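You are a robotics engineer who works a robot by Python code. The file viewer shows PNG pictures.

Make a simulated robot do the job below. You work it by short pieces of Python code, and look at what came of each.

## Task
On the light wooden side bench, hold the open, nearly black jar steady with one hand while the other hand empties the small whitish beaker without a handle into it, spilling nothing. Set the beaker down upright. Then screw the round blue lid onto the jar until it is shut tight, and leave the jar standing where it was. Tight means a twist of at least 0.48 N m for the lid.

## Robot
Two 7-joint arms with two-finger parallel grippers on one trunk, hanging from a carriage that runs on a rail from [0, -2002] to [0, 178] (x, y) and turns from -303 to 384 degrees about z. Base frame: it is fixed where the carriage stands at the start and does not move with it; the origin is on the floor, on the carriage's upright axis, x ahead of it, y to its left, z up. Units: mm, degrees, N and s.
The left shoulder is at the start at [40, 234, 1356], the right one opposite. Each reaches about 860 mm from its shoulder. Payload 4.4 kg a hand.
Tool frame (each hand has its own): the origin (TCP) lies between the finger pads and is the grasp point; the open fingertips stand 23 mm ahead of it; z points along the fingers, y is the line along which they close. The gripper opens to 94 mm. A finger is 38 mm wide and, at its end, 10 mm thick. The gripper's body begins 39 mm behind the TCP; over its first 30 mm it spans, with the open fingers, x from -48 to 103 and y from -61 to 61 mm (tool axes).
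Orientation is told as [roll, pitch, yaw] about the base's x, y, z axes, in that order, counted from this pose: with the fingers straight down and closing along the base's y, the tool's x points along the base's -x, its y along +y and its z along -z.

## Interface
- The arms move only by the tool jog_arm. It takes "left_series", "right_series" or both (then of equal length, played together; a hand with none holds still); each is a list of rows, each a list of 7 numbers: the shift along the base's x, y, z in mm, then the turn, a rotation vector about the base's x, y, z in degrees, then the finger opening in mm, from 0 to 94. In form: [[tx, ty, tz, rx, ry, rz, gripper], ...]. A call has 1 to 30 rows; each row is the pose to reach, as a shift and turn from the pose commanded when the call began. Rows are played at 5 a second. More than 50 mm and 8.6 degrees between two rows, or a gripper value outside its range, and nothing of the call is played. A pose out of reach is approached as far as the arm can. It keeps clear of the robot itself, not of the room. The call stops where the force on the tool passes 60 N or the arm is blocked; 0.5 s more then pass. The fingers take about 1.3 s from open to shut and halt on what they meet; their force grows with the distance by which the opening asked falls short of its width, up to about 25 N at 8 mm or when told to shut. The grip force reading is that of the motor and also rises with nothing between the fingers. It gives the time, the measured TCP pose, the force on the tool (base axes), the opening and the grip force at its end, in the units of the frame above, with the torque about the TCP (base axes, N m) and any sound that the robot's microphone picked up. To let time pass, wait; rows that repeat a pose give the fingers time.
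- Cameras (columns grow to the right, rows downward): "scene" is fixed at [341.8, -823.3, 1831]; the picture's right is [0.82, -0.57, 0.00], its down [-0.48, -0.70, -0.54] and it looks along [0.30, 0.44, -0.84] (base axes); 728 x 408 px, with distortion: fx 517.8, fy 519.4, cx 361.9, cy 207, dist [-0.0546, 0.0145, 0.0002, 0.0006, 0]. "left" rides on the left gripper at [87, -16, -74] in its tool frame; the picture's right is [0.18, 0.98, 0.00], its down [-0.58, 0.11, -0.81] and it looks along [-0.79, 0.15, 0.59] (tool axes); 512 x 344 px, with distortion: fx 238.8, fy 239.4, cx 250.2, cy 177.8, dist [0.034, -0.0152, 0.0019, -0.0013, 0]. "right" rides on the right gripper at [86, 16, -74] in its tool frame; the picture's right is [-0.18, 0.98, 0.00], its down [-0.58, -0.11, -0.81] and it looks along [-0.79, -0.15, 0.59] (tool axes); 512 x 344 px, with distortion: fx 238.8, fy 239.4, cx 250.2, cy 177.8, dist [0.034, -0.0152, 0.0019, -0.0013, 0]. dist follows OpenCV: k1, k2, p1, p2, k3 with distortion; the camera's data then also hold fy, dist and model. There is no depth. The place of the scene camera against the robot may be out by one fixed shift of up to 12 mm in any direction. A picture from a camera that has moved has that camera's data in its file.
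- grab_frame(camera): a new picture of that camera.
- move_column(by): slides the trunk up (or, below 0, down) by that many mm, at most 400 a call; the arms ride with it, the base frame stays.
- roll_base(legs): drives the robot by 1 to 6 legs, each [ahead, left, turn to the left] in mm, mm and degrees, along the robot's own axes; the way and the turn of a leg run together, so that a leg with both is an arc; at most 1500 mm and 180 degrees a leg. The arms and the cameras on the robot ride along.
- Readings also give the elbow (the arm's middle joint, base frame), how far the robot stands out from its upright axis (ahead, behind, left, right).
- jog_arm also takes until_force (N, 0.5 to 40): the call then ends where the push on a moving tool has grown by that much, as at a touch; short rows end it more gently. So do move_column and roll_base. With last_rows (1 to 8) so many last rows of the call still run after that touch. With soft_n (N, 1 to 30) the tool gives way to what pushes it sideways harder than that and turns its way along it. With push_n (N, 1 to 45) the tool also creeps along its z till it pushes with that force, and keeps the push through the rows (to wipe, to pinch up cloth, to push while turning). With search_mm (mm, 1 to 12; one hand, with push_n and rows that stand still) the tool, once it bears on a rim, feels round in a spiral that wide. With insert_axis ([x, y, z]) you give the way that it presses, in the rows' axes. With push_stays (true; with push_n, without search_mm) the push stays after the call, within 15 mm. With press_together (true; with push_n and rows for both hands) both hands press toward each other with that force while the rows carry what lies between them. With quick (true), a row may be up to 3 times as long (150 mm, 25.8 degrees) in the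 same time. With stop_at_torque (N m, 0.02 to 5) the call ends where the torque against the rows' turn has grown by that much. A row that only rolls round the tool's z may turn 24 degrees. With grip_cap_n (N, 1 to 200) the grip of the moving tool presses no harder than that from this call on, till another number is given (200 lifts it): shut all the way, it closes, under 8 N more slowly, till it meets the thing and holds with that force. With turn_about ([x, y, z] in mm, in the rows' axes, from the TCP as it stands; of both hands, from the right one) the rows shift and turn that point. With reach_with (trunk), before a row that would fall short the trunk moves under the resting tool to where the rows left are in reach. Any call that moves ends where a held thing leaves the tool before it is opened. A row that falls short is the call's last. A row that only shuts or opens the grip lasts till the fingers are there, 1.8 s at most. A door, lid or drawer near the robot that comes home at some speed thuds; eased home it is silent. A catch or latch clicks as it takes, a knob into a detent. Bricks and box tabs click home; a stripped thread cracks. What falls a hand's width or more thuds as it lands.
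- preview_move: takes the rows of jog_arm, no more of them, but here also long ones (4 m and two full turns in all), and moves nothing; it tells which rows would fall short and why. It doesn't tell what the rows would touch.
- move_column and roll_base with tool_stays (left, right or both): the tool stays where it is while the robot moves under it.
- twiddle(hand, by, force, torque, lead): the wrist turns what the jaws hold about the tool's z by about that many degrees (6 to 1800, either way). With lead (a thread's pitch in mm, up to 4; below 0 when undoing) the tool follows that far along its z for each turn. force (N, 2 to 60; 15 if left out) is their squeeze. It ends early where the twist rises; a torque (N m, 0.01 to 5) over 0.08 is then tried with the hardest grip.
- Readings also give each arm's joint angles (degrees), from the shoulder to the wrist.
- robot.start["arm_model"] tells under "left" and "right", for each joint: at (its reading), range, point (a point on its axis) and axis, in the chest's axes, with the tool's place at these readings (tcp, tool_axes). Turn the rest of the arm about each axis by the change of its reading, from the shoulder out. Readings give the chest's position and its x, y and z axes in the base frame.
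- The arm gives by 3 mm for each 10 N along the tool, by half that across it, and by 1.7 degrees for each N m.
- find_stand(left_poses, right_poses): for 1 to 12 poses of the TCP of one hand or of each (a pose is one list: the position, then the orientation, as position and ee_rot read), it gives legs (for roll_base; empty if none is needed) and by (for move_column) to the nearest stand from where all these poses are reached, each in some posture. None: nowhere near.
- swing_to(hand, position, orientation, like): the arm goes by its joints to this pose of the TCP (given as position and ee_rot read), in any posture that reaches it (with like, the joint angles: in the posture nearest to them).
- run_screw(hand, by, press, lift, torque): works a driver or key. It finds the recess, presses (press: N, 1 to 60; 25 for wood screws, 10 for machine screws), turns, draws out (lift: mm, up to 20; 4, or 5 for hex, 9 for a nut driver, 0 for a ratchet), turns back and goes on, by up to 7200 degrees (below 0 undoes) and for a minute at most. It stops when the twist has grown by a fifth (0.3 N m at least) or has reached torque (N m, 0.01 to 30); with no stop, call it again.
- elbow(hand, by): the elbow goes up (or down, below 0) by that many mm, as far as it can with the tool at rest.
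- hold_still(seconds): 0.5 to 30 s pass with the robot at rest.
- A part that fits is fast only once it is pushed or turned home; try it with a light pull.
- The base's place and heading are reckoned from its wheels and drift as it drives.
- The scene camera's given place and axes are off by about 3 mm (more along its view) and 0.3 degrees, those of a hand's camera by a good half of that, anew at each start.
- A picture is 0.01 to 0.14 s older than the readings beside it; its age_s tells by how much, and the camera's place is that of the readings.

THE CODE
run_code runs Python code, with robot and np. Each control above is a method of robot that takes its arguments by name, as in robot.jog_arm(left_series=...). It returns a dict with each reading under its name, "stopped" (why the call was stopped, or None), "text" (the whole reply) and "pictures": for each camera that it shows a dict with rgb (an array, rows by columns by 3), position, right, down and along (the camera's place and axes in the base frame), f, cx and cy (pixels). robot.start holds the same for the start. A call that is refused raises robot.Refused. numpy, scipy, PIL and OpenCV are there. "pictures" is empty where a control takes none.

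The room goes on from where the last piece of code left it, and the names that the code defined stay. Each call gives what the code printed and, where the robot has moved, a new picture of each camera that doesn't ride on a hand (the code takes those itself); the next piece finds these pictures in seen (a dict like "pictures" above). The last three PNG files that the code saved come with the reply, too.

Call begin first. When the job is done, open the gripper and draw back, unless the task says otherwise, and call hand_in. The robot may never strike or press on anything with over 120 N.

Request:
begin()

```text
The code runs in /workdir/runs/start0.
clock: 0.0
left_position: [615.1, -24.8, 1317.6]
left_ee_rot: [0.0, 0.1, 0.0]
left_ft_force: [0.5, 0.7, -1.1]
left_moment: [-0.02, 0.01, -0.01]
left_width: 93.9
left_gripper_force: 0.1
left_joint angles: [92.3, 1.4, -69.7, 58.0, 80.9, -108.5, 55.6]
left_elbow: [412.3, 212.2, 1382.8]
right_position: [355.4, -450.4, 1337.6]
right_ee_rot: [0.0, 0.0, 0.0]
right_ft_force: [-0.4, -0.5, 0.3]
right_moment: [0.01, 0.03, 0.02]
right_width: 94.0
right_gripper_force: 0.1
right_joint angles: [68.3, 83.7, -40.5, 119.7, -77.5, 115.2, -142.3]
right_elbow: [105.1, -602.0, 1355.9]
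trunk travel left (down, up): [-573.0, 197.0]
robot x, y, heading: [-0.4, -0.4, -0.1]
stands out: [669.0, 94.0, 301.0, 677.0]
chest position: [0.9, 0.6, 1356.0]
chest axes: [[1.0, 0.0, 0.0], [0.0, 1.0, 0.0], [0.0, 0.0, 1.0]]
at 0 s; pictures: scene
```

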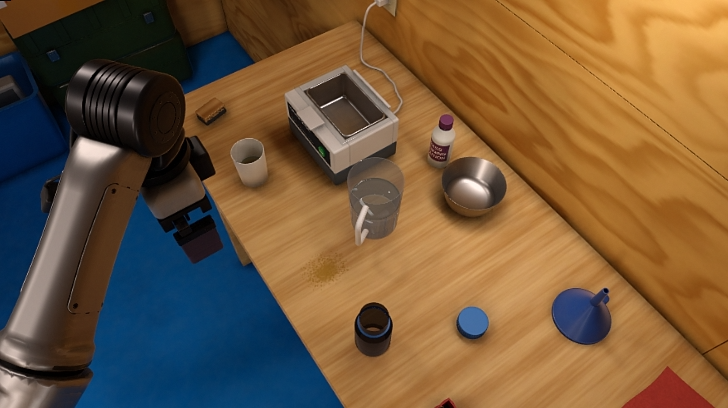

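```python
import cv2, json
from PIL import Image
print({k:v for k,v in robot.start.items() if k not in('pictures','text')})
def show(p,name,scale=2,crop=None):
    im=Image.fromarray(p['rgb'])
    if crop: im=im.crop(crop)
    im=im.resize((int(im.width*scale),int(im.height*scale)),Image.LANCZOS); im.save(name)
P={}
for c in ['scene','left','right']:
    r=robot.grab_frame(camera=c); P[c]=r['pictures'][c]
    print(c,{k:v for k,v in P[c].items() if k!='rgb'})
    show(P[c],c+'.png')
```

```text
{'stopped': None, 'clock': 0.0, 'left_position': [615.1, -24.8, 1317.6], 'left_ee_rot': [0.0, 0.1, 0.0], 'left_ft_force': [0.5, 0.7, -1.1], 'left_moment': [-0.02, 0.01, -0.01], 'left_width': 93.9, 'left_gripper_force': 0.1, 'left_joint angles': [92.3, 1.4, -69.7, 58.0, 80.9, -108.5, 55.6], 'left_elbow': [412.3, 212.2, 1382.8], 'right_position': [355.4, -450.4, 1337.6], 'right_ee_rot': [0.0, 0.0, 0.0], 'right_ft_force': [-0.4, -0.5, 0.3], 'right_moment': [0.01, 0.03, 0.02], 'right_width': 94.0, 'right_gripper_force': 0.1, 'right_joint angles': [68.3, 83.7, -40.5, 119.7, -77.5, 115.2, -142.3], 'right_elbow': [105.1, -602.0, 1355.9], 'trunk travel left (down, up)': [-573.0, 197.0], 'robot x, y, heading': [-0.4, -0.4, -0.1], 'stands out': [669.0, 94.0, 301.0, 677.0], 'chest position': [0.9, 0.6, 1356.0], 'chest axes': [[1.0, 0.0, 0.0], [0.0, 1.0, 0.0], [0.0, 0.0, 1.0]], 'arm_model': {'left': {'at': [92.28, 1.36, -69.65, 58.02, 80.86, -108.46, 55.58], 'range': [[-66.0, 170.0], [-23.0, 147.0], [-147.0, 147.0], [2.0, 144.0], [-164.0, 164.0], [-115.0, 115.0], [-172.0, 172.0]], 'point': [[40.0, 161.4, 0.0], [40.0, 234.4, 0.0], [152.2, 237.0, 4.5], [414.4, 214.0, 25.8], [496.6, 148.6, 54.1], [615.3, -24.6, 124.1], [615.3, -24.6, 69.1]], 'axis': [[0.0, -1.0, 0.0], [-0.0398, 0.0, 0.9992], [-0.9989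, -0.0238, -0.0398], [0.0456, -0.3476, -0.9365], [-0.5362, 0.7825, -0.3165], [-0.8249, -0.5653, 0.0], [0.0, 0.0, 1.0]], 'slides': [False, False, False, False, False, False, False], 'tcp': [615.3, -24.6, -37.9], 'tool_axes': [[-1.0, 0.0, 0.0], [0.0, 1.0, 0.0], [0.0, 0.0, -1.0]]}, 'right': {'at': [68.26, 83.75, -40.54, 119.71, -77.5, 115.16, -142.25], 'range': [[-66.0, 170.0], [-23.0, 147.0], [-147.0, 147.0], [2.0, 144.0], [-164.0, 164.0], [-115.0, 115.0], [-172.0, 172.0]], 'point': [[40.0, -161.4, 0.0], [40.0, -234.3, 0.0], [51.4, -346.0, -4.5], [105.4, -604.4, -0.5], [196.4, -572.6, 49.9], [354.8, -449.9, 144.0], [354.8, -449.9, 89.0]], 'axis': [[0.0, -1.0, 0.0], [-0.3704, 0.0, -0.9289], [0.1011, -0.9941, -0.0403], [-0.4609, -0.0827, 0.8836], [0.7157, 0.5542, 0.4252], [-0.6121, 0.7908, -0.0003], [0.0002, -0.0002, -1.0]], 'slides': [False, False, False, False, False, False, False], 'tcp': [354.8, -450.0, -18.0], 'tool_axes': [[-1.0, 0.0, -0.0002], [0.0, 1.0, -0.0002], [0.0002, -0.0002, -1.0]]}}}
scene {'position': array([ 341.8, -823.3, 1831. ]), 'right': array([ 0.8246, -0.5658,  0.    ]), 'down': array([-0.4777, -0.6963, -0.5357]), 'along': array([ 0.3031,  0.4417, -0.8444]), 'f': 517.8, 'cx': 361.9, 'cy': 207.0, 'fy': 519.4, 'dist': array([-0.0546,  0.0145,  0.0002,  0.0006,  0.    ]), 'model': 'radial', 'age_s': 0.031}
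left {'position': array([ 528.3,  -41.2, 1392.5]), 'right': array([-0.1839,  0.9829, -0.0011]), 'down': array([0.5823, 0.1098, 0.8055]), 'along': array([ 0.7919,  0.1475, -0.5926]), 'f': 238.8, 'cx': 250.2, 'cy': 177.8, 'fy': 239.4, 'dist': array([ 0.034 , -0.0152,  0.0019, -0.0013,  0.    ]), 'model': 'radial', 'age_s': 0.04}
right {'position': array([ 269. , -434.3, 1412.6]), 'right': array([ 0.1848,  0.9828, -0.001 ]), 'down': array([ 0.5819, -0.1086,  0.8059]), 'along': array([ 0.792 , -0.1495, -0.5919]), 'f': 238.8, 'cx': 250.2, 'cy': 177.8, 'fy': 239.4, 'dist': array([ 0.034 , -0.0152,  0.0019, -0.0013,  0.    ]), 'model': 'radial', 'age_s': 0.039}
at 0 s; pictures: scene.png, left.png, right.png
```

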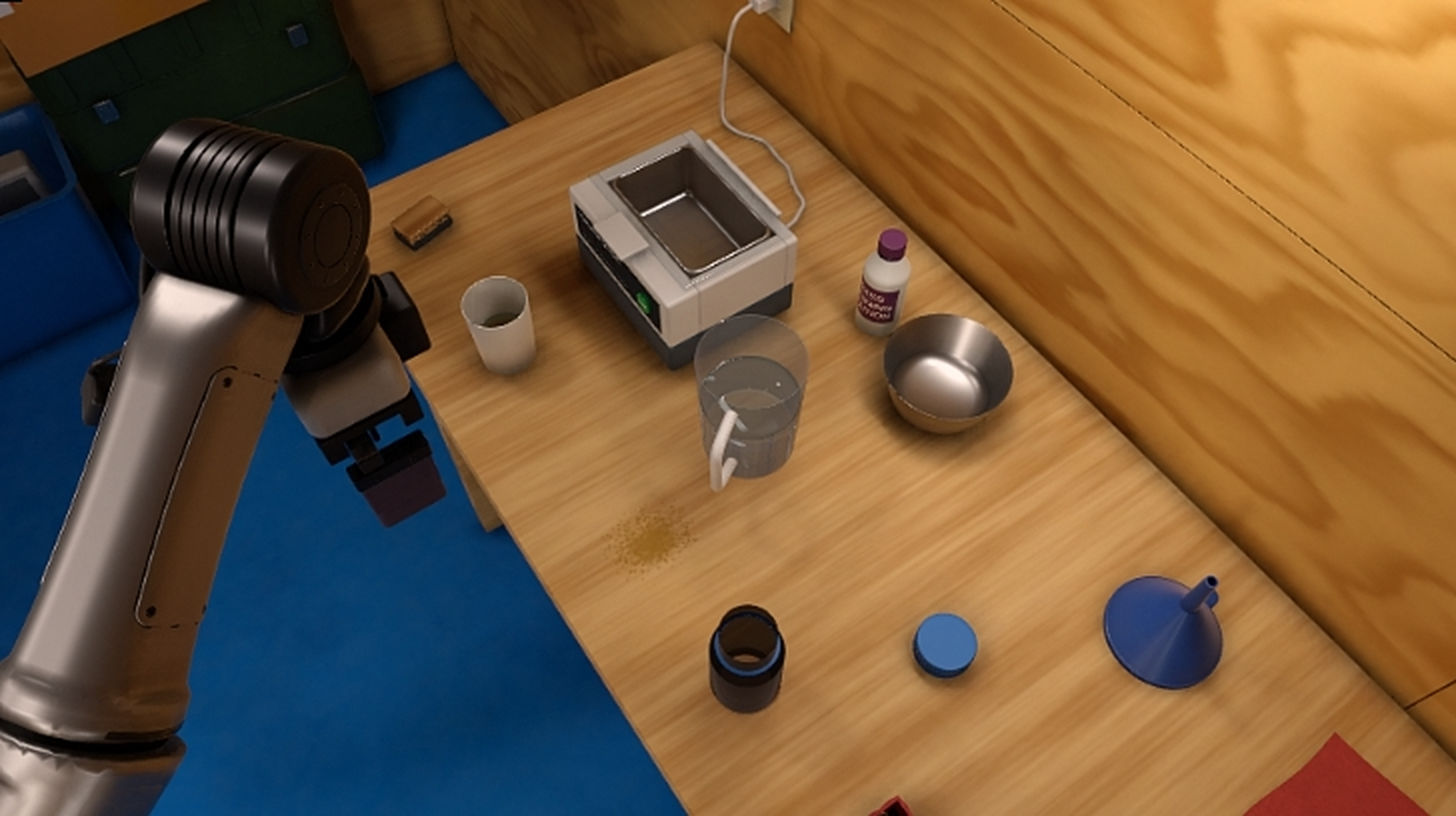

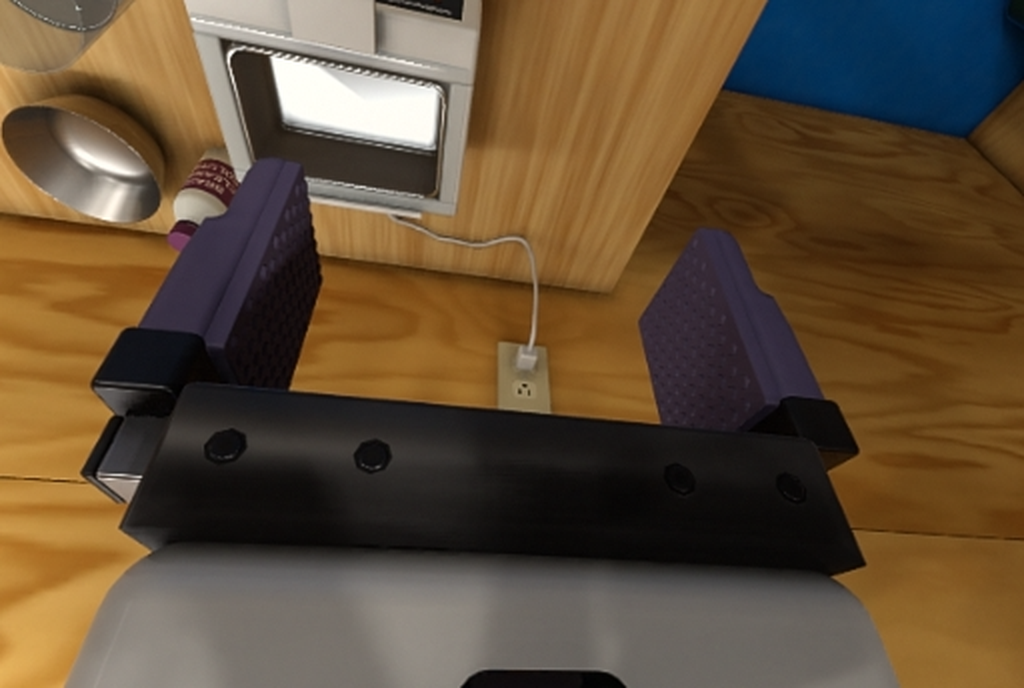

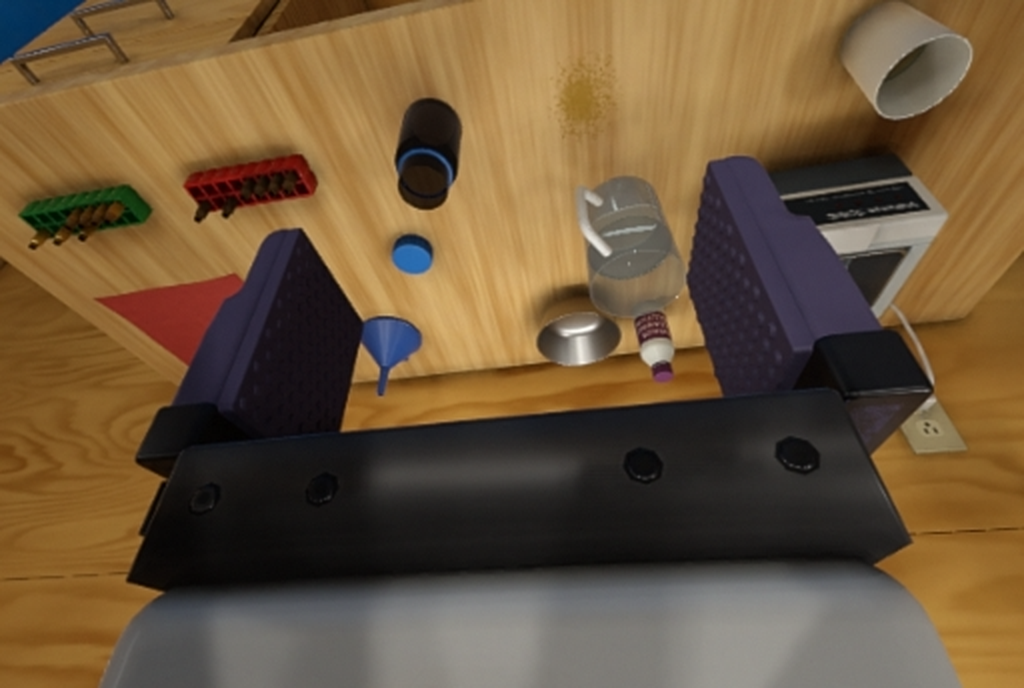

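```python
from scipy.spatial.transform import Rotation as Rot
np.set_printoptions(precision=1,suppress=True,linewidth=150)
def Kmat(p): return np.array([[p['f'],0,p['cx']],[0,p['fy'],p['cy']],[0,0,1.]])
def ray(p,u,v):
    x,y=cv2.undistortPoints(np.array([[[u,v]]],float),Kmat(p),np.array(p['dist'],float))[0,0]
    d=p['right']*x+p['down']*y+p['along']; return np.array(p['position'],float),d/np.linalg.norm(d)
def proj(p,X):
    X=np.atleast_2d(X)-p['position']; c=np.stack([X@p['right'],X@p['down'],X@p['along']],1)
    return cv2.projectPoints(c,np.zeros(3),np.zeros(3),Kmat(p),np.array(p['dist'],float))[0][:,0]
def onz(p,u,v,z):
    o,d=ray(p,u,v); return o+d*(z-o[2])/d[2]
def tri(*obs):
    A=np.zeros((3,3));b=np.zeros(3);rs=[]
    for p,u,v in obs:
        o,d=ray(p,u,v);M=np.eye(3)-np.outer(d,d);A+=M;b+=M@o;rs.append((o,M))
    X=np.linalg.solve(A,b); return X,[round(float(np.linalg.norm(M@(X-o))),1) for o,M in rs]
S,Rr=P['scene'],P['right']
print('lid',tri((S,472.5,321),(Rr,206,128)))
print('jar mouth',tri((S,373.5,317.5),(Rr,211.5,92)))
print('beaker mouth',tri((S,247.5,151),(Rr,462,38)))
print('stain',tri((S,324.5,269),(Rr,291.5,48)))
print('funnel tip',tri((S,605.5,290.5),(Rr,190.5,196)))
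print('bottle cap',tri((S,446.5,120),(Rr,332,188)))
show(S,'a.png',7,(335,285,505,375)); show(S,'b.png',9,(210,120,300,200)); show(Rr,'c.png',7,(160,35,260,150))
```

```text
lid (array([ 717.9, -655. ,  873. ]), [3.7, 3.7])
jar mouth (array([ 541.5, -570.1,  974. ]), [3.8, 3.8])
beaker mouth (array([ 534.3, -103.6,  955.1]), [3.2, 3.2])
stain (array([ 543.5, -393.2,  856.4]), [2.1, 2.1])
funnel tip (array([ 912.7, -766.4,  976.5]), [4.3, 4.3])
bottle cap (array([ 917.5, -303.5,  997.6]), [4.5, 4.5])
at 0 s; pictures: a.png, b.png, c.png
```

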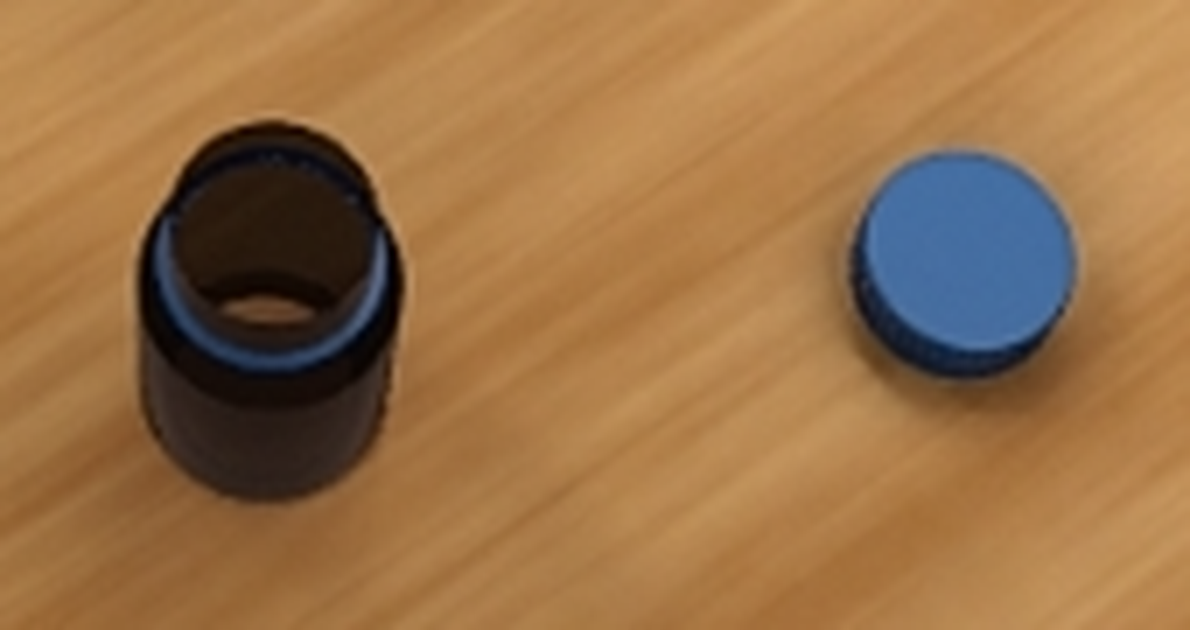

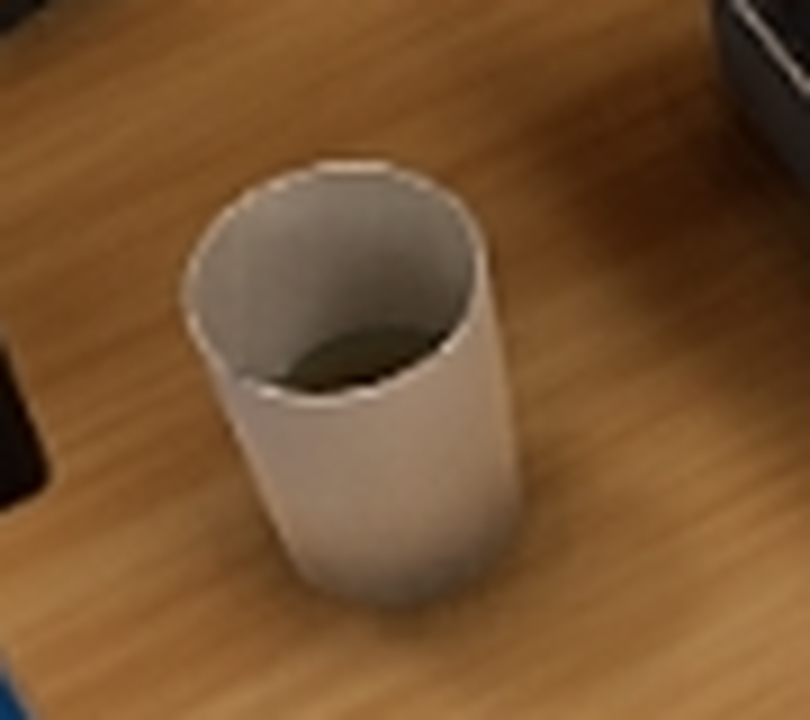

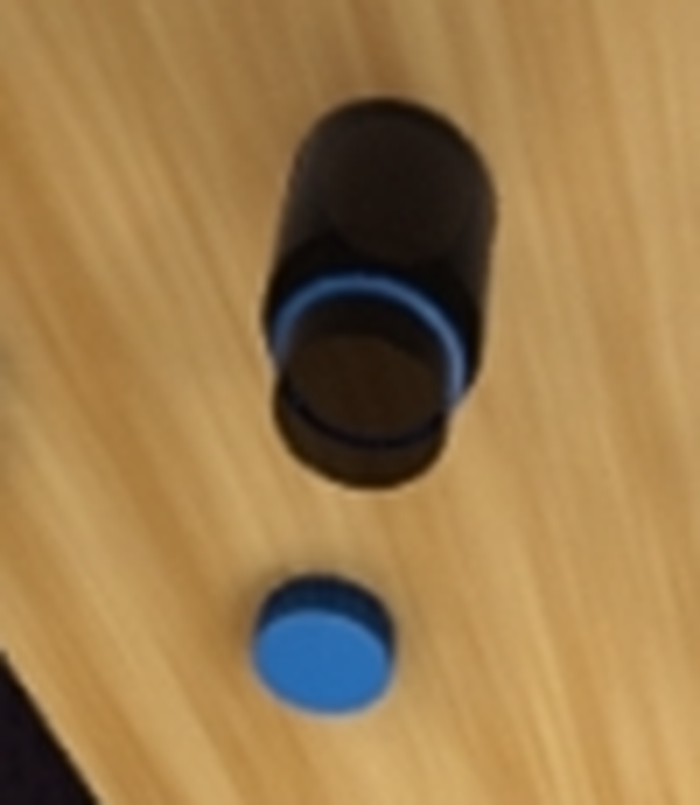

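```python
for n,(p,u,v) in dict(edge1=(S,250,262),edge2=(S,343,405),edge3=(S,205,186),edgeR1=(Rr,5,51),edgeR2=(Rr,220,2),red1=(Rr,157,90),red2=(Rr,150,78),red3=(Rr,95,90),green=(Rr,70,95),jug=(S,378,222),bath1=(S,337,184),bath2=(S,290,135),sponge=(S,211,114),beakerbase=(S,254,176),jarbase=(S,373,341)).items():
    print(n,onz(p,u,v,852))
print('jug top',tri((S,376,176),(Rr,318,140)))
print('jug handle',tri((S,358,243),(Rr,291,95)), tri((S,365,207),(Rr,303,126)))
AM=robot.start['arm_model']
R0=np.diag([-1.,1,-1])
def rpy2R(rpy): return Rot.from_euler('xyz',rpy,degrees=True).as_matrix()@R0
def R2rpy(R): return Rot.from_matrix(R@R0.T).as_euler('xyz',degrees=True)
def fk(hand,q,full=False):
    m=AM[hand]; R=np.eye(3); t=np.zeros(3); pts=[];axs=[]
    for i in range(7):
        a=np.array(m['axis'][i]);a=a/np.linalg.norm(a);p=np.array(m['point'][i])
        pts.append(R@p+t);axs.append(R@a)
        Ri=Rot.from_rotvec(a*np.radians(q[i]-m['at'][i])).as_matrix()
        t=R@(p-Ri@p)+t; R=R@Ri
    T=R@np.array(m['tcp'])+t; RR=R@np.array(m['tool_axes']).T
    return (T,RR,np.array(pts),np.array(axs)) if full else (T,RR)
for h in AM:
    print(h,fk(h,[0,0,0,0,0,0,0],True))
r=robot.hold_still(seconds=0.5); print(r.keys())
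show(S,'a.png',4,(20,40,260,280))
```

```text
edge1 [ 421.7 -290.6  852. ]
edge2 [ 424.9 -641.4  852. ]
edge3 [426.6 -58.7 852. ]
edgeR1 [  436.5 -1033.5   852. ]
edgeR2 [ 433.7 -526.   852. ]
red1 [ 591.  -744.7  852. ]
red2 [ 556.7 -745.1  852. ]
red3 [ 562.6 -903.3  852. ]
green [ 564.2 -978.6  852. ]
jug [ 700.4 -363.3  852. ]
bath1 [ 681.3 -227.1  852. ]
bath2 [665.6 -38.5 852. ]
sponge [534.5 136.7 852. ]
beakerbase [533.9 -98.2 852. ]
jarbase [ 538.1 -575.   852. ]
jug top (array([ 701.3, -348.7, 1002.1]), [2.7, 2.7])
jug handle (array([ 619.4, -406.1,  916.1]), [5.2, 5.2]) (array([ 648. , -387.6,  998.1]), [3.4, 3.4])
left (array([  40. ,  234.4, -862.1]), array([[-1.,  0.,  0.],
       [ 0.,  1.,  0.],
       [-0.,  0., -1.]]), array([[  40. ,  161.4,    0. ],
       [  40. ,  234.4,    0. ],
       [  40. ,  234.3, -112.3],
       [  71.2,  234.3, -374.5],
       [  40. ,  234.4, -478.7],
       [  40. ,  234.4, -700.1],
       [  40. ,  234.4, -755.1]]), array([[ 0., -1.,  0.],
       [ 1.,  0.,  0.],
       [-0., -0.,  1.],
       [-0., -1., -0.],
       [-0., -0.,  1.],
       [-0., -1., -0.],
       [-0., -0.,  1.]]))
right (array([  40. , -234.4, -862.1]), array([[-1., -0.,  0.],
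       [-0.,  1., -0.],
       [-0., -0., -1.]]), array([[  40. , -161.4,    0. ],
       [  40. , -234.3,    0. ],
       [  40. , -234.3, -112.4],
       [  71.2, -234.3, -374.5],
       [  39.9, -234.3, -478.7],
       [  40. , -234.3, -700.1],
       [  40. , -234.3, -755.1]]), array([[ 0., -1.,  0.],
       [-1.,  0., -0.],
       [ 0., -0., -1.],
       [ 0., -1.,  0.],
       [ 0., -0., -1.],
       [ 0., -1., -0.],
       [ 0., -0., -1.]]))
dict_keys(['stopped', 'text', 'clock', 'left_position', 'left_ee_rot', 'left_ft_force', 'left_mean force', 'left_moment', 'left_width', 'left_gripper_force', 'left_joint angles', 'left_elbow', 'right_position', 'right_ee_rot', 'right_ft_force', 'right_mean force', 'right_moment', 'right_width', 'right_gripper_force', 'right_joint angles', 'right_elbow', 'trunk travel left (down, up)', 'robot x, y, heading', 'stands out', 'chest position', 'chest axes', 'pictures'])
at 1 s; pictures: scene, a.png
```

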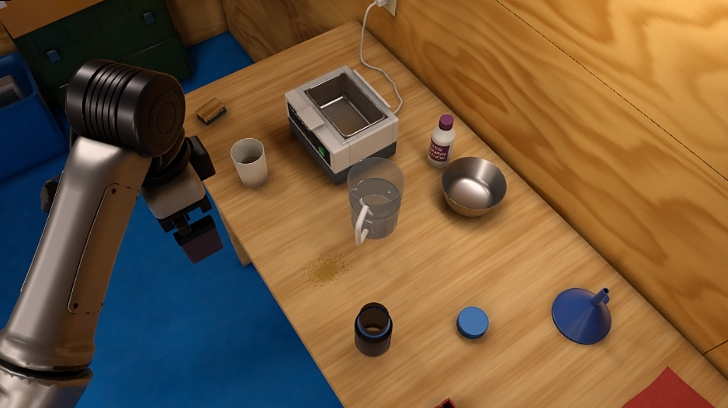

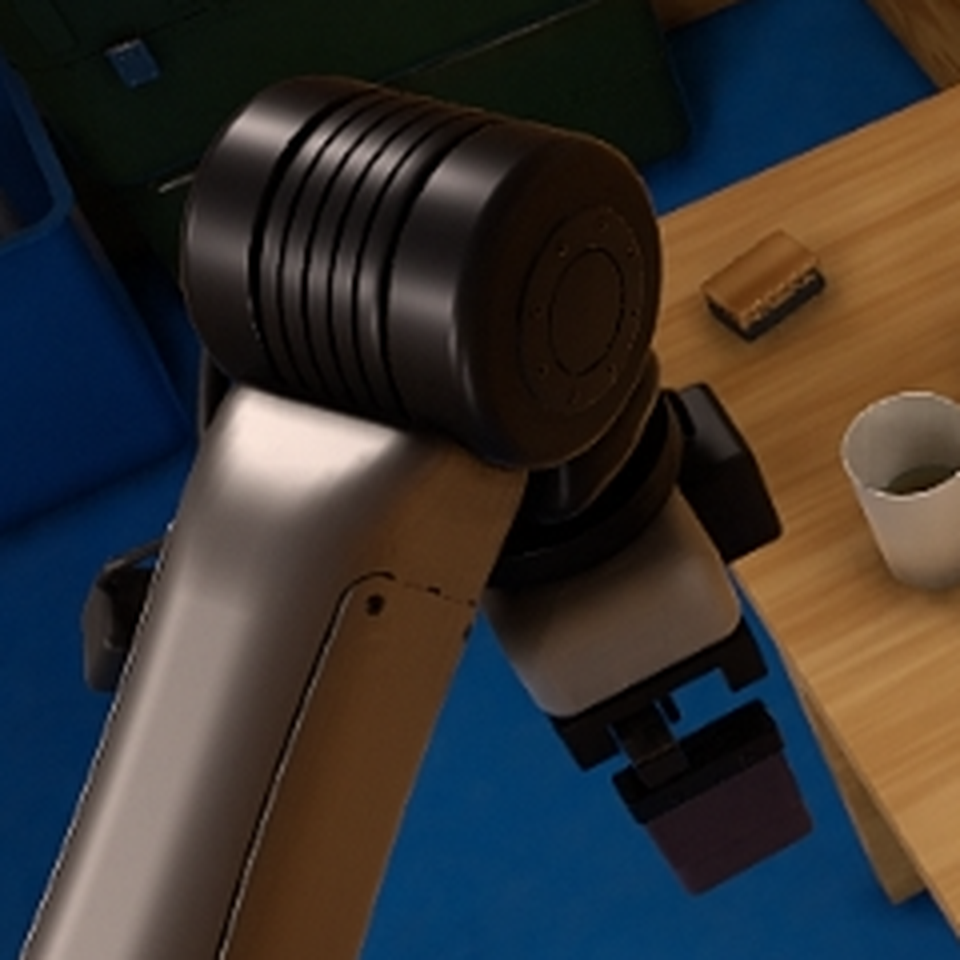

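```python
from scipy.optimize import least_squares
def sideR(yaw,roll=0,pitch=0):
    # fingers level along yaw, camera up; pitch>0 fingers down; roll about tool z
    y=np.radians(yaw);p=np.radians(pitch)
    z=np.array([np.cos(y)*np.cos(p),np.sin(y)*np.cos(p),-np.sin(p)])
    x=np.array([np.cos(y)*np.sin(p),np.sin(y)*np.sin(p),np.cos(p)])
    R=np.stack([x,np.cross(z,x),z],1)
    return R@Rot.from_euler('z',roll,degrees=True).as_matrix()
def downR(yaw): return rpy2R([0,0,yaw])
def rod(a,t):
    K=np.array([[0,-a[2],a[1]],[a[2],0,-a[0]],[-a[1],a[0],0]]);return np.eye(3)+np.sin(t)*K+(1-np.cos(t))*K@K
AX={h:[np.array(a)/np.linalg.norm(a) for a in AM[h]['axis']] for h in AM}
def fk(hand,q):
    m=AM[hand]; R=np.eye(3); t=np.zeros(3); pts=[];axs=[]
    for i in range(7):
        a=AX[hand][i];p=np.array(m['point'][i])
        pts.append(R@p+t);axs.append(R@a)
        Ri=rod(a,np.radians(q[i]-m['at'][i]))
        t=R@(p-Ri@p)+t; R=R@Ri
    return R@np.array(m['tcp'])+t, R@np.array(m['tool_axes']).T,np.array(pts),np.array(axs)
def ik(hand,pos,R,chest,q0,iters=80,center=0.0):
    cp,cR=chest; p=cR.T@(np.array(pos)-cp); Rt=cR.T@R
    rg=np.array(AM[hand]['range']); q=np.clip(np.array(q0,float),rg[:,0],rg[:,1])
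    mid=rg.mean(1);half=(rg[:,1]-rg[:,0])/2
    for it in range(iters):
        T,RR,pts,axs=fk(hand,q)
        e=np.r_[(p-T)/300,Rot.from_matrix(Rt@RR.T).as_rotvec()]
        J=np.vstack([np.cross(axs,T-pts).T/300,axs.T])
        Jp=J.T@np.linalg.inv(J@J.T+1e-3*np.eye(6))
        dq=Jp@e
        if center and it<iters-10:
            u=(q-mid)/half; dq+=(np.eye(7)-np.linalg.pinv(J)@J)@(-center*u**5)
        elif np.linalg.norm(e)<1e-4: break
        dq=np.degrees(dq); s=np.abs(dq).max()
        if s>20:dq*=20/s
        q=np.clip(q+dq,rg[:,0],rg[:,1])
    return q,np.linalg.norm(e)*300,np.minimum(q-rg[:,0],rg[:,1]-q).min(),cR@pts[3]+cp
def mkchest(y,hd,z): return (np.array([0,y,z],float),Rot.from_euler('z',hd,degrees=True).as_matrix())
rng=np.random.default_rng(0)
def allik(hand,pos,R,chest,n=14):
    rg=np.array(AM[hand]['range']);out=[]
    for i in range(n):
        q,e,m,el=ik(hand,pos,R,chest,rng.uniform(rg[:,0]*.7,rg[:,1]*.7),center=.3)
        if e<1 and not any(np.abs(q-o[0]).max()<25 for o in out): out.append((q,m,el))
    return sorted(out,key=lambda o:-o[1])
ch=mkchest(-650,-22,1250)
for n,h,pos,R in [('hold','right',(541,-570,910),sideR(45)),('hold30','right',(541,-570,910),sideR(30)),('pick','left',(534,-104,910),sideR(20)),('pour0','left',(589,-543,990),sideR(-60)),('pour120','left',(570,-553,1040),sideR(-60,120)),('lid','left',(718,-655,880),downR(0)),('screw','left',(541,-570,985),downR(0))]:
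    print(n)
    for o in allik(h,pos,R,ch): print('   ',o[0],round(o[1]),o[2])
```

```text
hold
    [ 46.5  -4.8 -88.7  67.2 -94.2 -14.5 -37.3] 18 [ 222.3 -925.4  995.3]
    [ 45.8  -4.8 -87.7  67.2  84.6  13.7 142.9] 18 [ 219.9 -924.3  992.6]
    [ 30.8  -8.6 -63.5  67.2 -59.7   6.1 -96.7] 14 [ 165.7 -879.1  942.7]
    [ 27.5 -10.5 -57.8  67.2 103.1 -10.1  94.7] 13 [ 153.8 -863.3  935.2]
hold30
    [ 37.9  -7.2 -80.6  69.8 -65.2 -23.3 -77.6] 16 [ 191.3 -896.6  962.8]
    [ 13.6 -20.4 -41.8  69.8  57.8  -7.8 116.9] 3 [ 101.2 -781.9  921.2]
    [  13.5  -20.4  -41.7   69.8 -122.     7.8  -63.3] 3 [ 101.2 -781.8  921.2]
pick
    [-28.   24.8  39.9  96.4 -64.8 -10.  -79.2] 38 [  65.6 -234.9  945.9]
    [  1.7  89.  -70.4  96.4 -45.1 -79.5 -20. ] 36 [ 275.7 -105.2 1214.6]
    [  -9.     9.2   59.5   96.4 -108.9   17.7  -57.3] 32 [ 118.6 -352.2  886.5]
    [  6.1   2.8  74.9  96.4  69.3 -35.3 108.7] 26 [ 187.2 -420.6  880.4]
    [  0.9  89.  -69.6  96.4 134.9  79.4 160. ] 12 [ 275.6 -105.2 1214.5]
    [158.6  91.3 133.2  96.4 134.5  79.  159.6] 11 [ 272.9 -104.1 1213.4]
pour0
    [  0.5  17.   16.6 107.7  89.1 -52.3 118.5] 36 [ 199.5 -350.5  894.7]
    [  43.1   72.1  -78.5  107.7 -110.3  -27.    -4.3] 36 [ 350.3 -164.4 1149. ]
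    [ -2.2  45.3  -7.4 107.7 -59.2  20.9 -75.3] 36 [ 242.9 -211.4  982.6]
    [  0.4  53.2 -16.4 107.7 -33.6  14.2 -96.2] 36 [ 264.4 -186.4 1018.6]
pour120
    [  14.5   70.2  -38.9  116.9 -114.1  -10.8 -123.9] 27 [ 310.  -149.6 1115.4]
    [ -0.2  20.7  14.5 116.9  83.7 -49.4  11.2] 27 [ 204.4 -329.2  902.3]
    [ 16.8  71.1 -41.8 116.9  69.   12.   53.5] 27 [ 313.5 -149.  1121.5]
    [  5.8  64.9 -26.  116.9  28.3   5.4  90.5] 27 [ 291.6 -155.4 1082.5]
    [  -2.9   35.2    4.5  116.9  -89.1   32.7 -167.6] 4 [ 221.1 -251.4  944.3]
lid
    [  72.9   25.6  -93.1   49.7  -95.2   72.  -132.7] 39 [ 485.8 -449.1 1145. ]
    [ 68.   25.4 -80.6  49.7  74.9 -77.   46.4] 38 [ 478.7 -447.4 1123.1]
    [ 56.7  20.5 -49.   49.7  49.2 -88.6  40.2] 26 [ 454.6 -463.2 1070.2]
    [ 48.7   5.5  -6.2  49.7   8.4 -98.   23.2] 17 [ 416.  -530.5 1027.1]
    [ 75.4 -20.2  99.6  49.7  91.3  70.  171.1] 1 [ 411.1 -671.4 1153.7]
screw
    [  79.4   56.1  -93.7  111.9 -100.2   80.7 -101.2] 32 [ 448.4 -261.8 1205. ]
    [ 75.4  56.2 -88.5 111.9  78.5 -83.2  78.3] 32 [ 445.5 -260.4 1191.8]
at 1 s; pictures: none, as the robot has not moved
```

```python
def st(r):
    global last; last=r
    print('stopped:',r['stopped'],'t',r['clock'])
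    for h in('left','right'):
        print(' ',h,r[h+'_position'],r[h+'_ee_rot'],'F',r.get(h+'_mean force',r[h+'_ft_force']),'M',r[h+'_moment'],'w',r[h+'_width'],'g',r[h+'_gripper_force'],'q',r[h+'_joint angles'],'el',r[h+'_elbow'])
r=robot.roll_base(legs=[[0,-650,0],[0,0,-20]]); print(r['text']); last=r
for c in ['left','right']:
    P[c]=robot.grab_frame(camera=c)['pictures'][c]; show(P[c],c+'.png')
```

```text
clock: 5.3
left_position: [572.3, -875.0, 1318.3]
left_ee_rot: [0.1, 0.1, -19.4]
left_ft_force: [0.8, -0.7, -0.7]
left_moment: [-0.01, 0.01, 0.01]
left_width: 93.9
left_gripper_force: 0.0
left_joint angles: [92.3, 1.4, -69.7, 58.0, 80.9, -108.5, 55.6]
left_elbow: [460.8, -583.2, 1383.3]
right_position: [185.6, -1191.2, 1338.3]
right_ee_rot: [0.0, 0.1, -19.4]
right_ft_force: [-0.6, 0.2, 0.1]
right_moment: [-0.02, 0.0, 0.0]
right_width: 94.0
right_gripper_force: 0.1
right_joint angles: [68.2, 83.8, -40.5, 119.7, -77.5, 115.1, -142.3]
right_elbow: [-100.6, -1252.6, 1356.6]
trunk travel left (down, up): [-573.0, 197.0]
robot x, y, heading: [-4.7, -648.7, -19.2]
stands out: [669.0, 94.0, 301.0, 677.0]
chest position: [-0.6, -648.6, 1356.0]
chest axes: [[0.9436, -0.3311, 0.0], [0.3311, 0.9436, 0.0001], [0.0, -0.0001, 1.0]]
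at 5 s; pictures: scene, left.png, right.png
```

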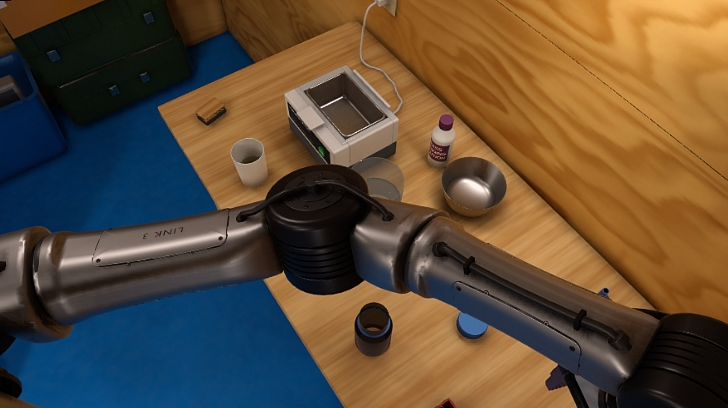

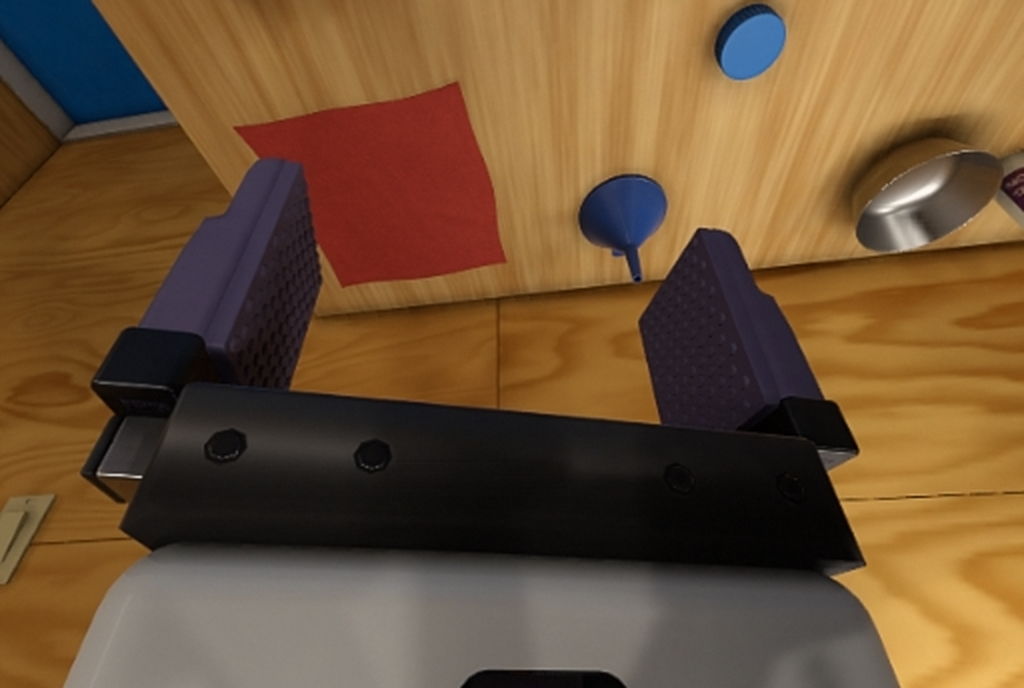

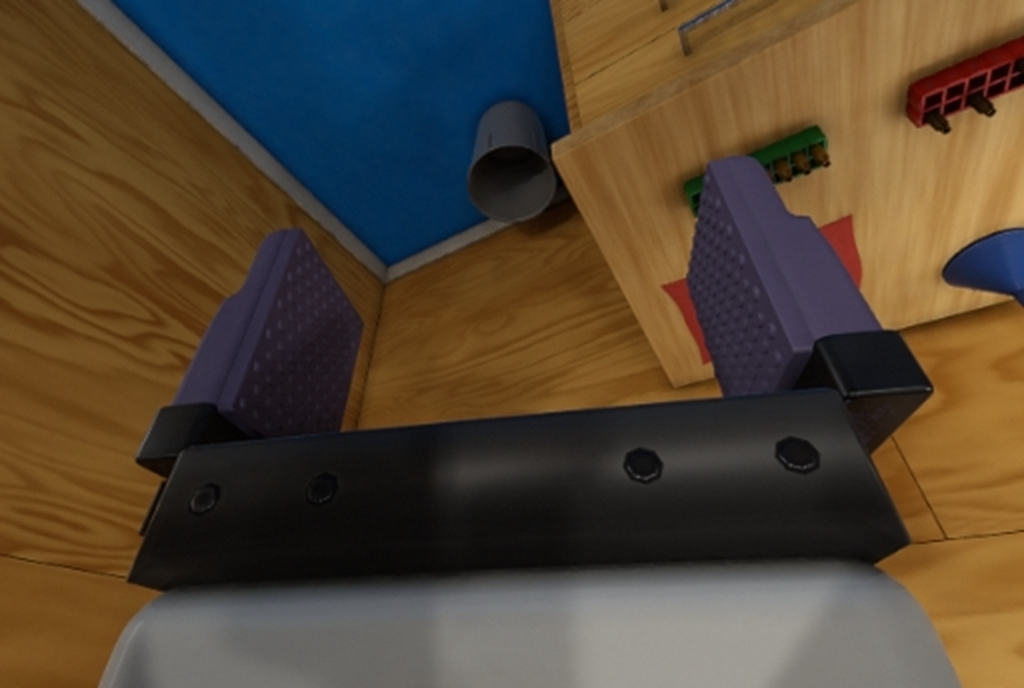

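```python
def pose(h,r=None):
    r=r or last; return np.array(r[h+'_position'],float),rpy2R(r[h+'_ee_rot'])
def chest(r=None):
    r=r or last; return np.array(r['chest position'],float),np.array(r['chest axes'],float).T
def mkrows(h,pos,R=None,grip=94,mm=25,deg=5,ease=True):
    p0,Rc=pose(h); d=np.array(pos,float)-p0
    rv=np.zeros(3) if R is None else np.degrees(Rot.from_matrix(R@Rc.T).as_rotvec())
    n=max(np.linalg.norm(d)/mm,np.linalg.norm(rv)/deg)
    n=max(1,int(np.ceil(n*(1.5 if ease else 1))))
    s=np.arange(1,n+1)/n
    if ease: s=3*s**2-2*s**3
    return [[*(d*t),*(rv*t),grip] for t in s]
def play(h,rows,**kw):
    global last
    prev=np.zeros(6)
    for i in range(0,len(rows),30):
        ch=[]
        for w in rows[i:i+30]:
            rv=np.degrees((Rot.from_rotvec(np.radians(w[3:6]))*Rot.from_rotvec(np.radians(prev[3:6])).inv()).as_rotvec())
            ch.append([float(x) for x in [*(np.array(w[:3])-prev[:3]),*rv,w[6]]])
        last=robot.jog_arm(**{h+'_series':ch},**kw)
        if last['stopped']: break
        prev=np.array(rows[min(i+29,len(rows)-1)][:6])
    return last
GR={'left':94,'right':94}
def go(h,pos,R=None,grip=None,mm=30,deg=6,ease=True,quiet=False,**kw):
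    if grip is not None: GR[h]=grip
    r=play(h,mkrows(h,pos,R,GR[h],mm,deg,ease),**kw)
    p,Rm=pose(h)
    if not quiet or r['stopped']: print(h,'stop:',r['stopped'],'pos',p,'err',p-np.array(pos),'rerr',None if R is None else np.degrees(Rot.from_matrix(Rm@R.T).as_rotvec()),'F',r[h+'_ft_force'],'M',r[h+'_moment'],'w',r[h+'_width'],'q',np.round(r[h+'_joint angles']))
    return r
def cam(c):
    return robot.grab_frame(camera=c)['pictures'][c]
import warnings; warnings.filterwarnings('ignore')
last=robot.move_column(by=-90); st(last)
for o in allik('left',(500,-480,1170),sideR(-60),chest()): print(o)
for o in allik('right',(420,-700,1100),sideR(45),chest()): print('R',o)
print(R2rpy(sideR(-60)), np.abs(rpy2R(R2rpy(sideR(-60)))-sideR(-60)).max())
```

```text
stopped: None t 7.1
  left [572.0, -875.1, 1228.8] [0.1, 0.1, -19.5] F [0.5, -0.2, 0.2] M [0.02, -0.01, 0.0] w 93.9 g 0.2 q [92.2, 1.4, -69.5, 58.1, 80.7, -108.5, 55.6] el [462.1, -582.8, 1292.7]
  right [185.5, -1191.6, 1249.2] [0.0, 0.1, -19.5] F [-0.2, -0.3, 0.2] M [0.02, -0.02, -0.03] w 94.0 g 0.0 q [66.4, 83.6, -38.6, 119.7, -77.7, 115.4, -142.2] el [-101.3, -1255.9, 1264.1]
(array([-29. ,  69.7,  21.1, 133.9, 119.5,  -8.5, 131.5]), np.float64(10.068764255839227), array([ 202.7,  -95.4, 1148.6]))
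(array([-17.2,  54.9,  19.9, 133.9, -83.5,  25.4, -29.7]), np.float64(10.067091408591523), array([ 188. , -135.4, 1061.2]))
(array([  1.5,  22.6,  29.5, 133.9,  84.8, -65.2, 150.9]), np.float64(10.064540664246522), array([ 201.7, -304.1,  928.2]))
(array([ -1.4, 102.9, -27.5, 133.9, -94.5, -29.8,  -5.7]), np.float64(10.059797236894212), array([ 265.5, -103.4, 1335.9]))
(array([-34.5,  73.9,  23.6, 133.9, -26.8,   4.8, -80.9]), np.float64(10.058847512977508), array([ 209.1,  -89. , 1175.2]))
R (array([ 62.8,  27.9, -91.9, 123.3, -26.4, -31.2, -92. ]), np.float64(20.717852136966513), array([  200.9, -1124.3,  1108.7]))
R (array([  12.6,    2.3,  -36. ,  123.3, -137.5,   45.7,  -22.1]), np.float64(20.710838525616296), array([  61.6, -915.6,  907. ]))
R (array([  75.1,   26.2, -105.1,  123.3,  143.2,   37.8,  106.7]), np.float64(20.704463725665022), array([  230.6, -1125.2,  1169.6]))
R (array([  5.6,  -9.1, -27.1, 123.3,  45.2, -56.2, 143.9]), np.float64(13.881152034758342), array([  44.2, -835.1,  904.3]))
[-120.   90.    0.] 1.3877787807814457e-16
at 7 s; pictures: scene
```

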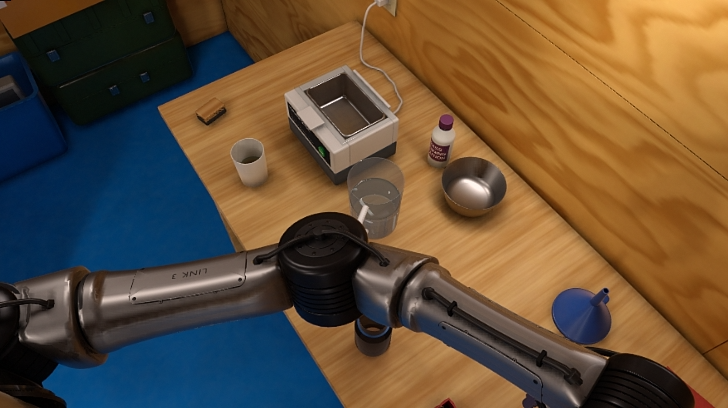

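```python
Rl=sideR(-40,0,20); pl=(560,-550,1170)
q,e,m,el=ik('left',pl,Rl,chest(),[60,70,-80,110,-100,10,-10]); print(q,e,m,el)
last=robot.swing_to(hand='left',position=list(pl),orientation=[float(x) for x in R2rpy(Rl)],like=[float(x) for x in q]); st(last)
V={}
V['L1']=cam('left'); show(V['L1'],'left.png')
```

```text
[  41.7   71.9  -43.8  134.6 -150.2   45.4   53.8] 0.0004052118745805292 9.363201557251244 [ 333.3 -147.6 1180. ]
stopped: None t 12.9
  left [558.6, -550.1, 1169.3] [-0.2, 70.2, 139.7] F [-0.4, -0.6, -0.5] M [0.0, -0.01, 0.03] w 93.9 g 0.2 q [46.3, 73.2, -49.3, 134.6, -151.6, 44.2, 56.4] el [337.6, -143.3, 1193.5]
  right [187.1, -1190.8, 1248.5] [0.0, 0.1, -19.5] F [0.1, 0.4, 0.0] M [0.0, -0.03, 0.01] w 94.0 g 0.1 q [67.2, 83.7, -39.5, 119.7, -77.6, 115.2, -142.3] el [-101.3, -1255.9, 1264.1]
at 13 s; pictures: scene, left.png
```

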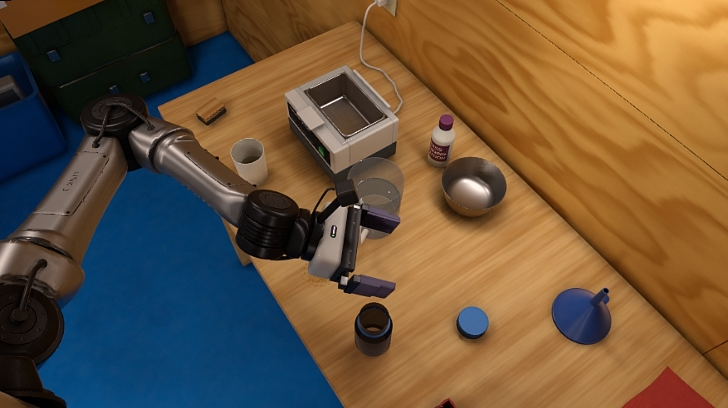

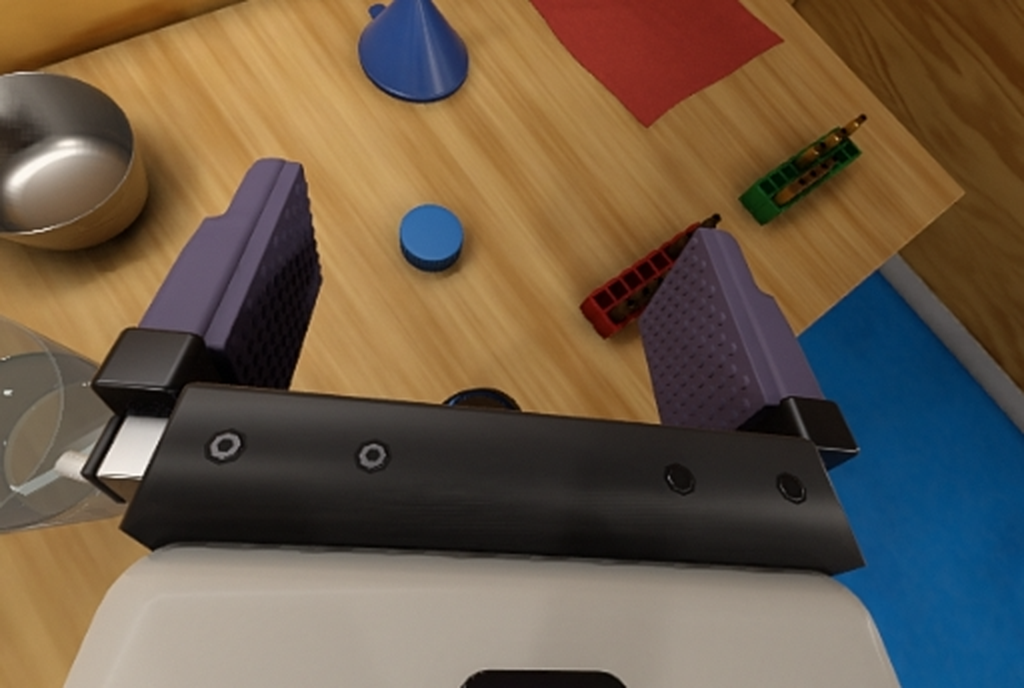

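```python
go('left',(535,-560,1075),sideR(-45,0,35)); V['L2']=cam('left'); show(V['L2'],'a.png')
go('left',(500,-530,1075),sideR(-20,0,15)); V['L3']=cam('left'); show(V['L3'],'b.png')
go('left',(520,-480,1075),sideR(-70,0,5)); V['L4']=cam('left'); show(V['L4'],'c.png')
```

```text
left stop: None pos [ 536.9 -559.3 1075.9] err [1.9 0.7 0.9] rerr [ 0.1  0.  -0.1] F [0.3, 0.0, -0.6] M [0.02, -0.03, -0.01] w 93.9 q [  43.   70.  -56.  132. -144.   47.   46.]
left stop: None pos [ 502.8 -533.1 1073.9] err [ 2.8 -3.1 -1.1] rerr [ 0.5  0.9 -1. ] F [0.2, -0.8, 0.4] M [0.02, -0.01, 0.03] w 93.9 q [  -0.  -12.   17.  143. -164.   70.  -22.]
left stop: None pos [ 516.9 -478.9 1075.7] err [-3.1  1.1  0.7] rerr [-0.1 -0.1 -0. ] F [-0.5, 0.3, 0.9] M [0.0, -0.01, -0.01] w 93.9 q [  2.  16.  30. 120. -89.  78. -49.]
at 20 s; pictures: scene, a.png, b.png, c.png
```

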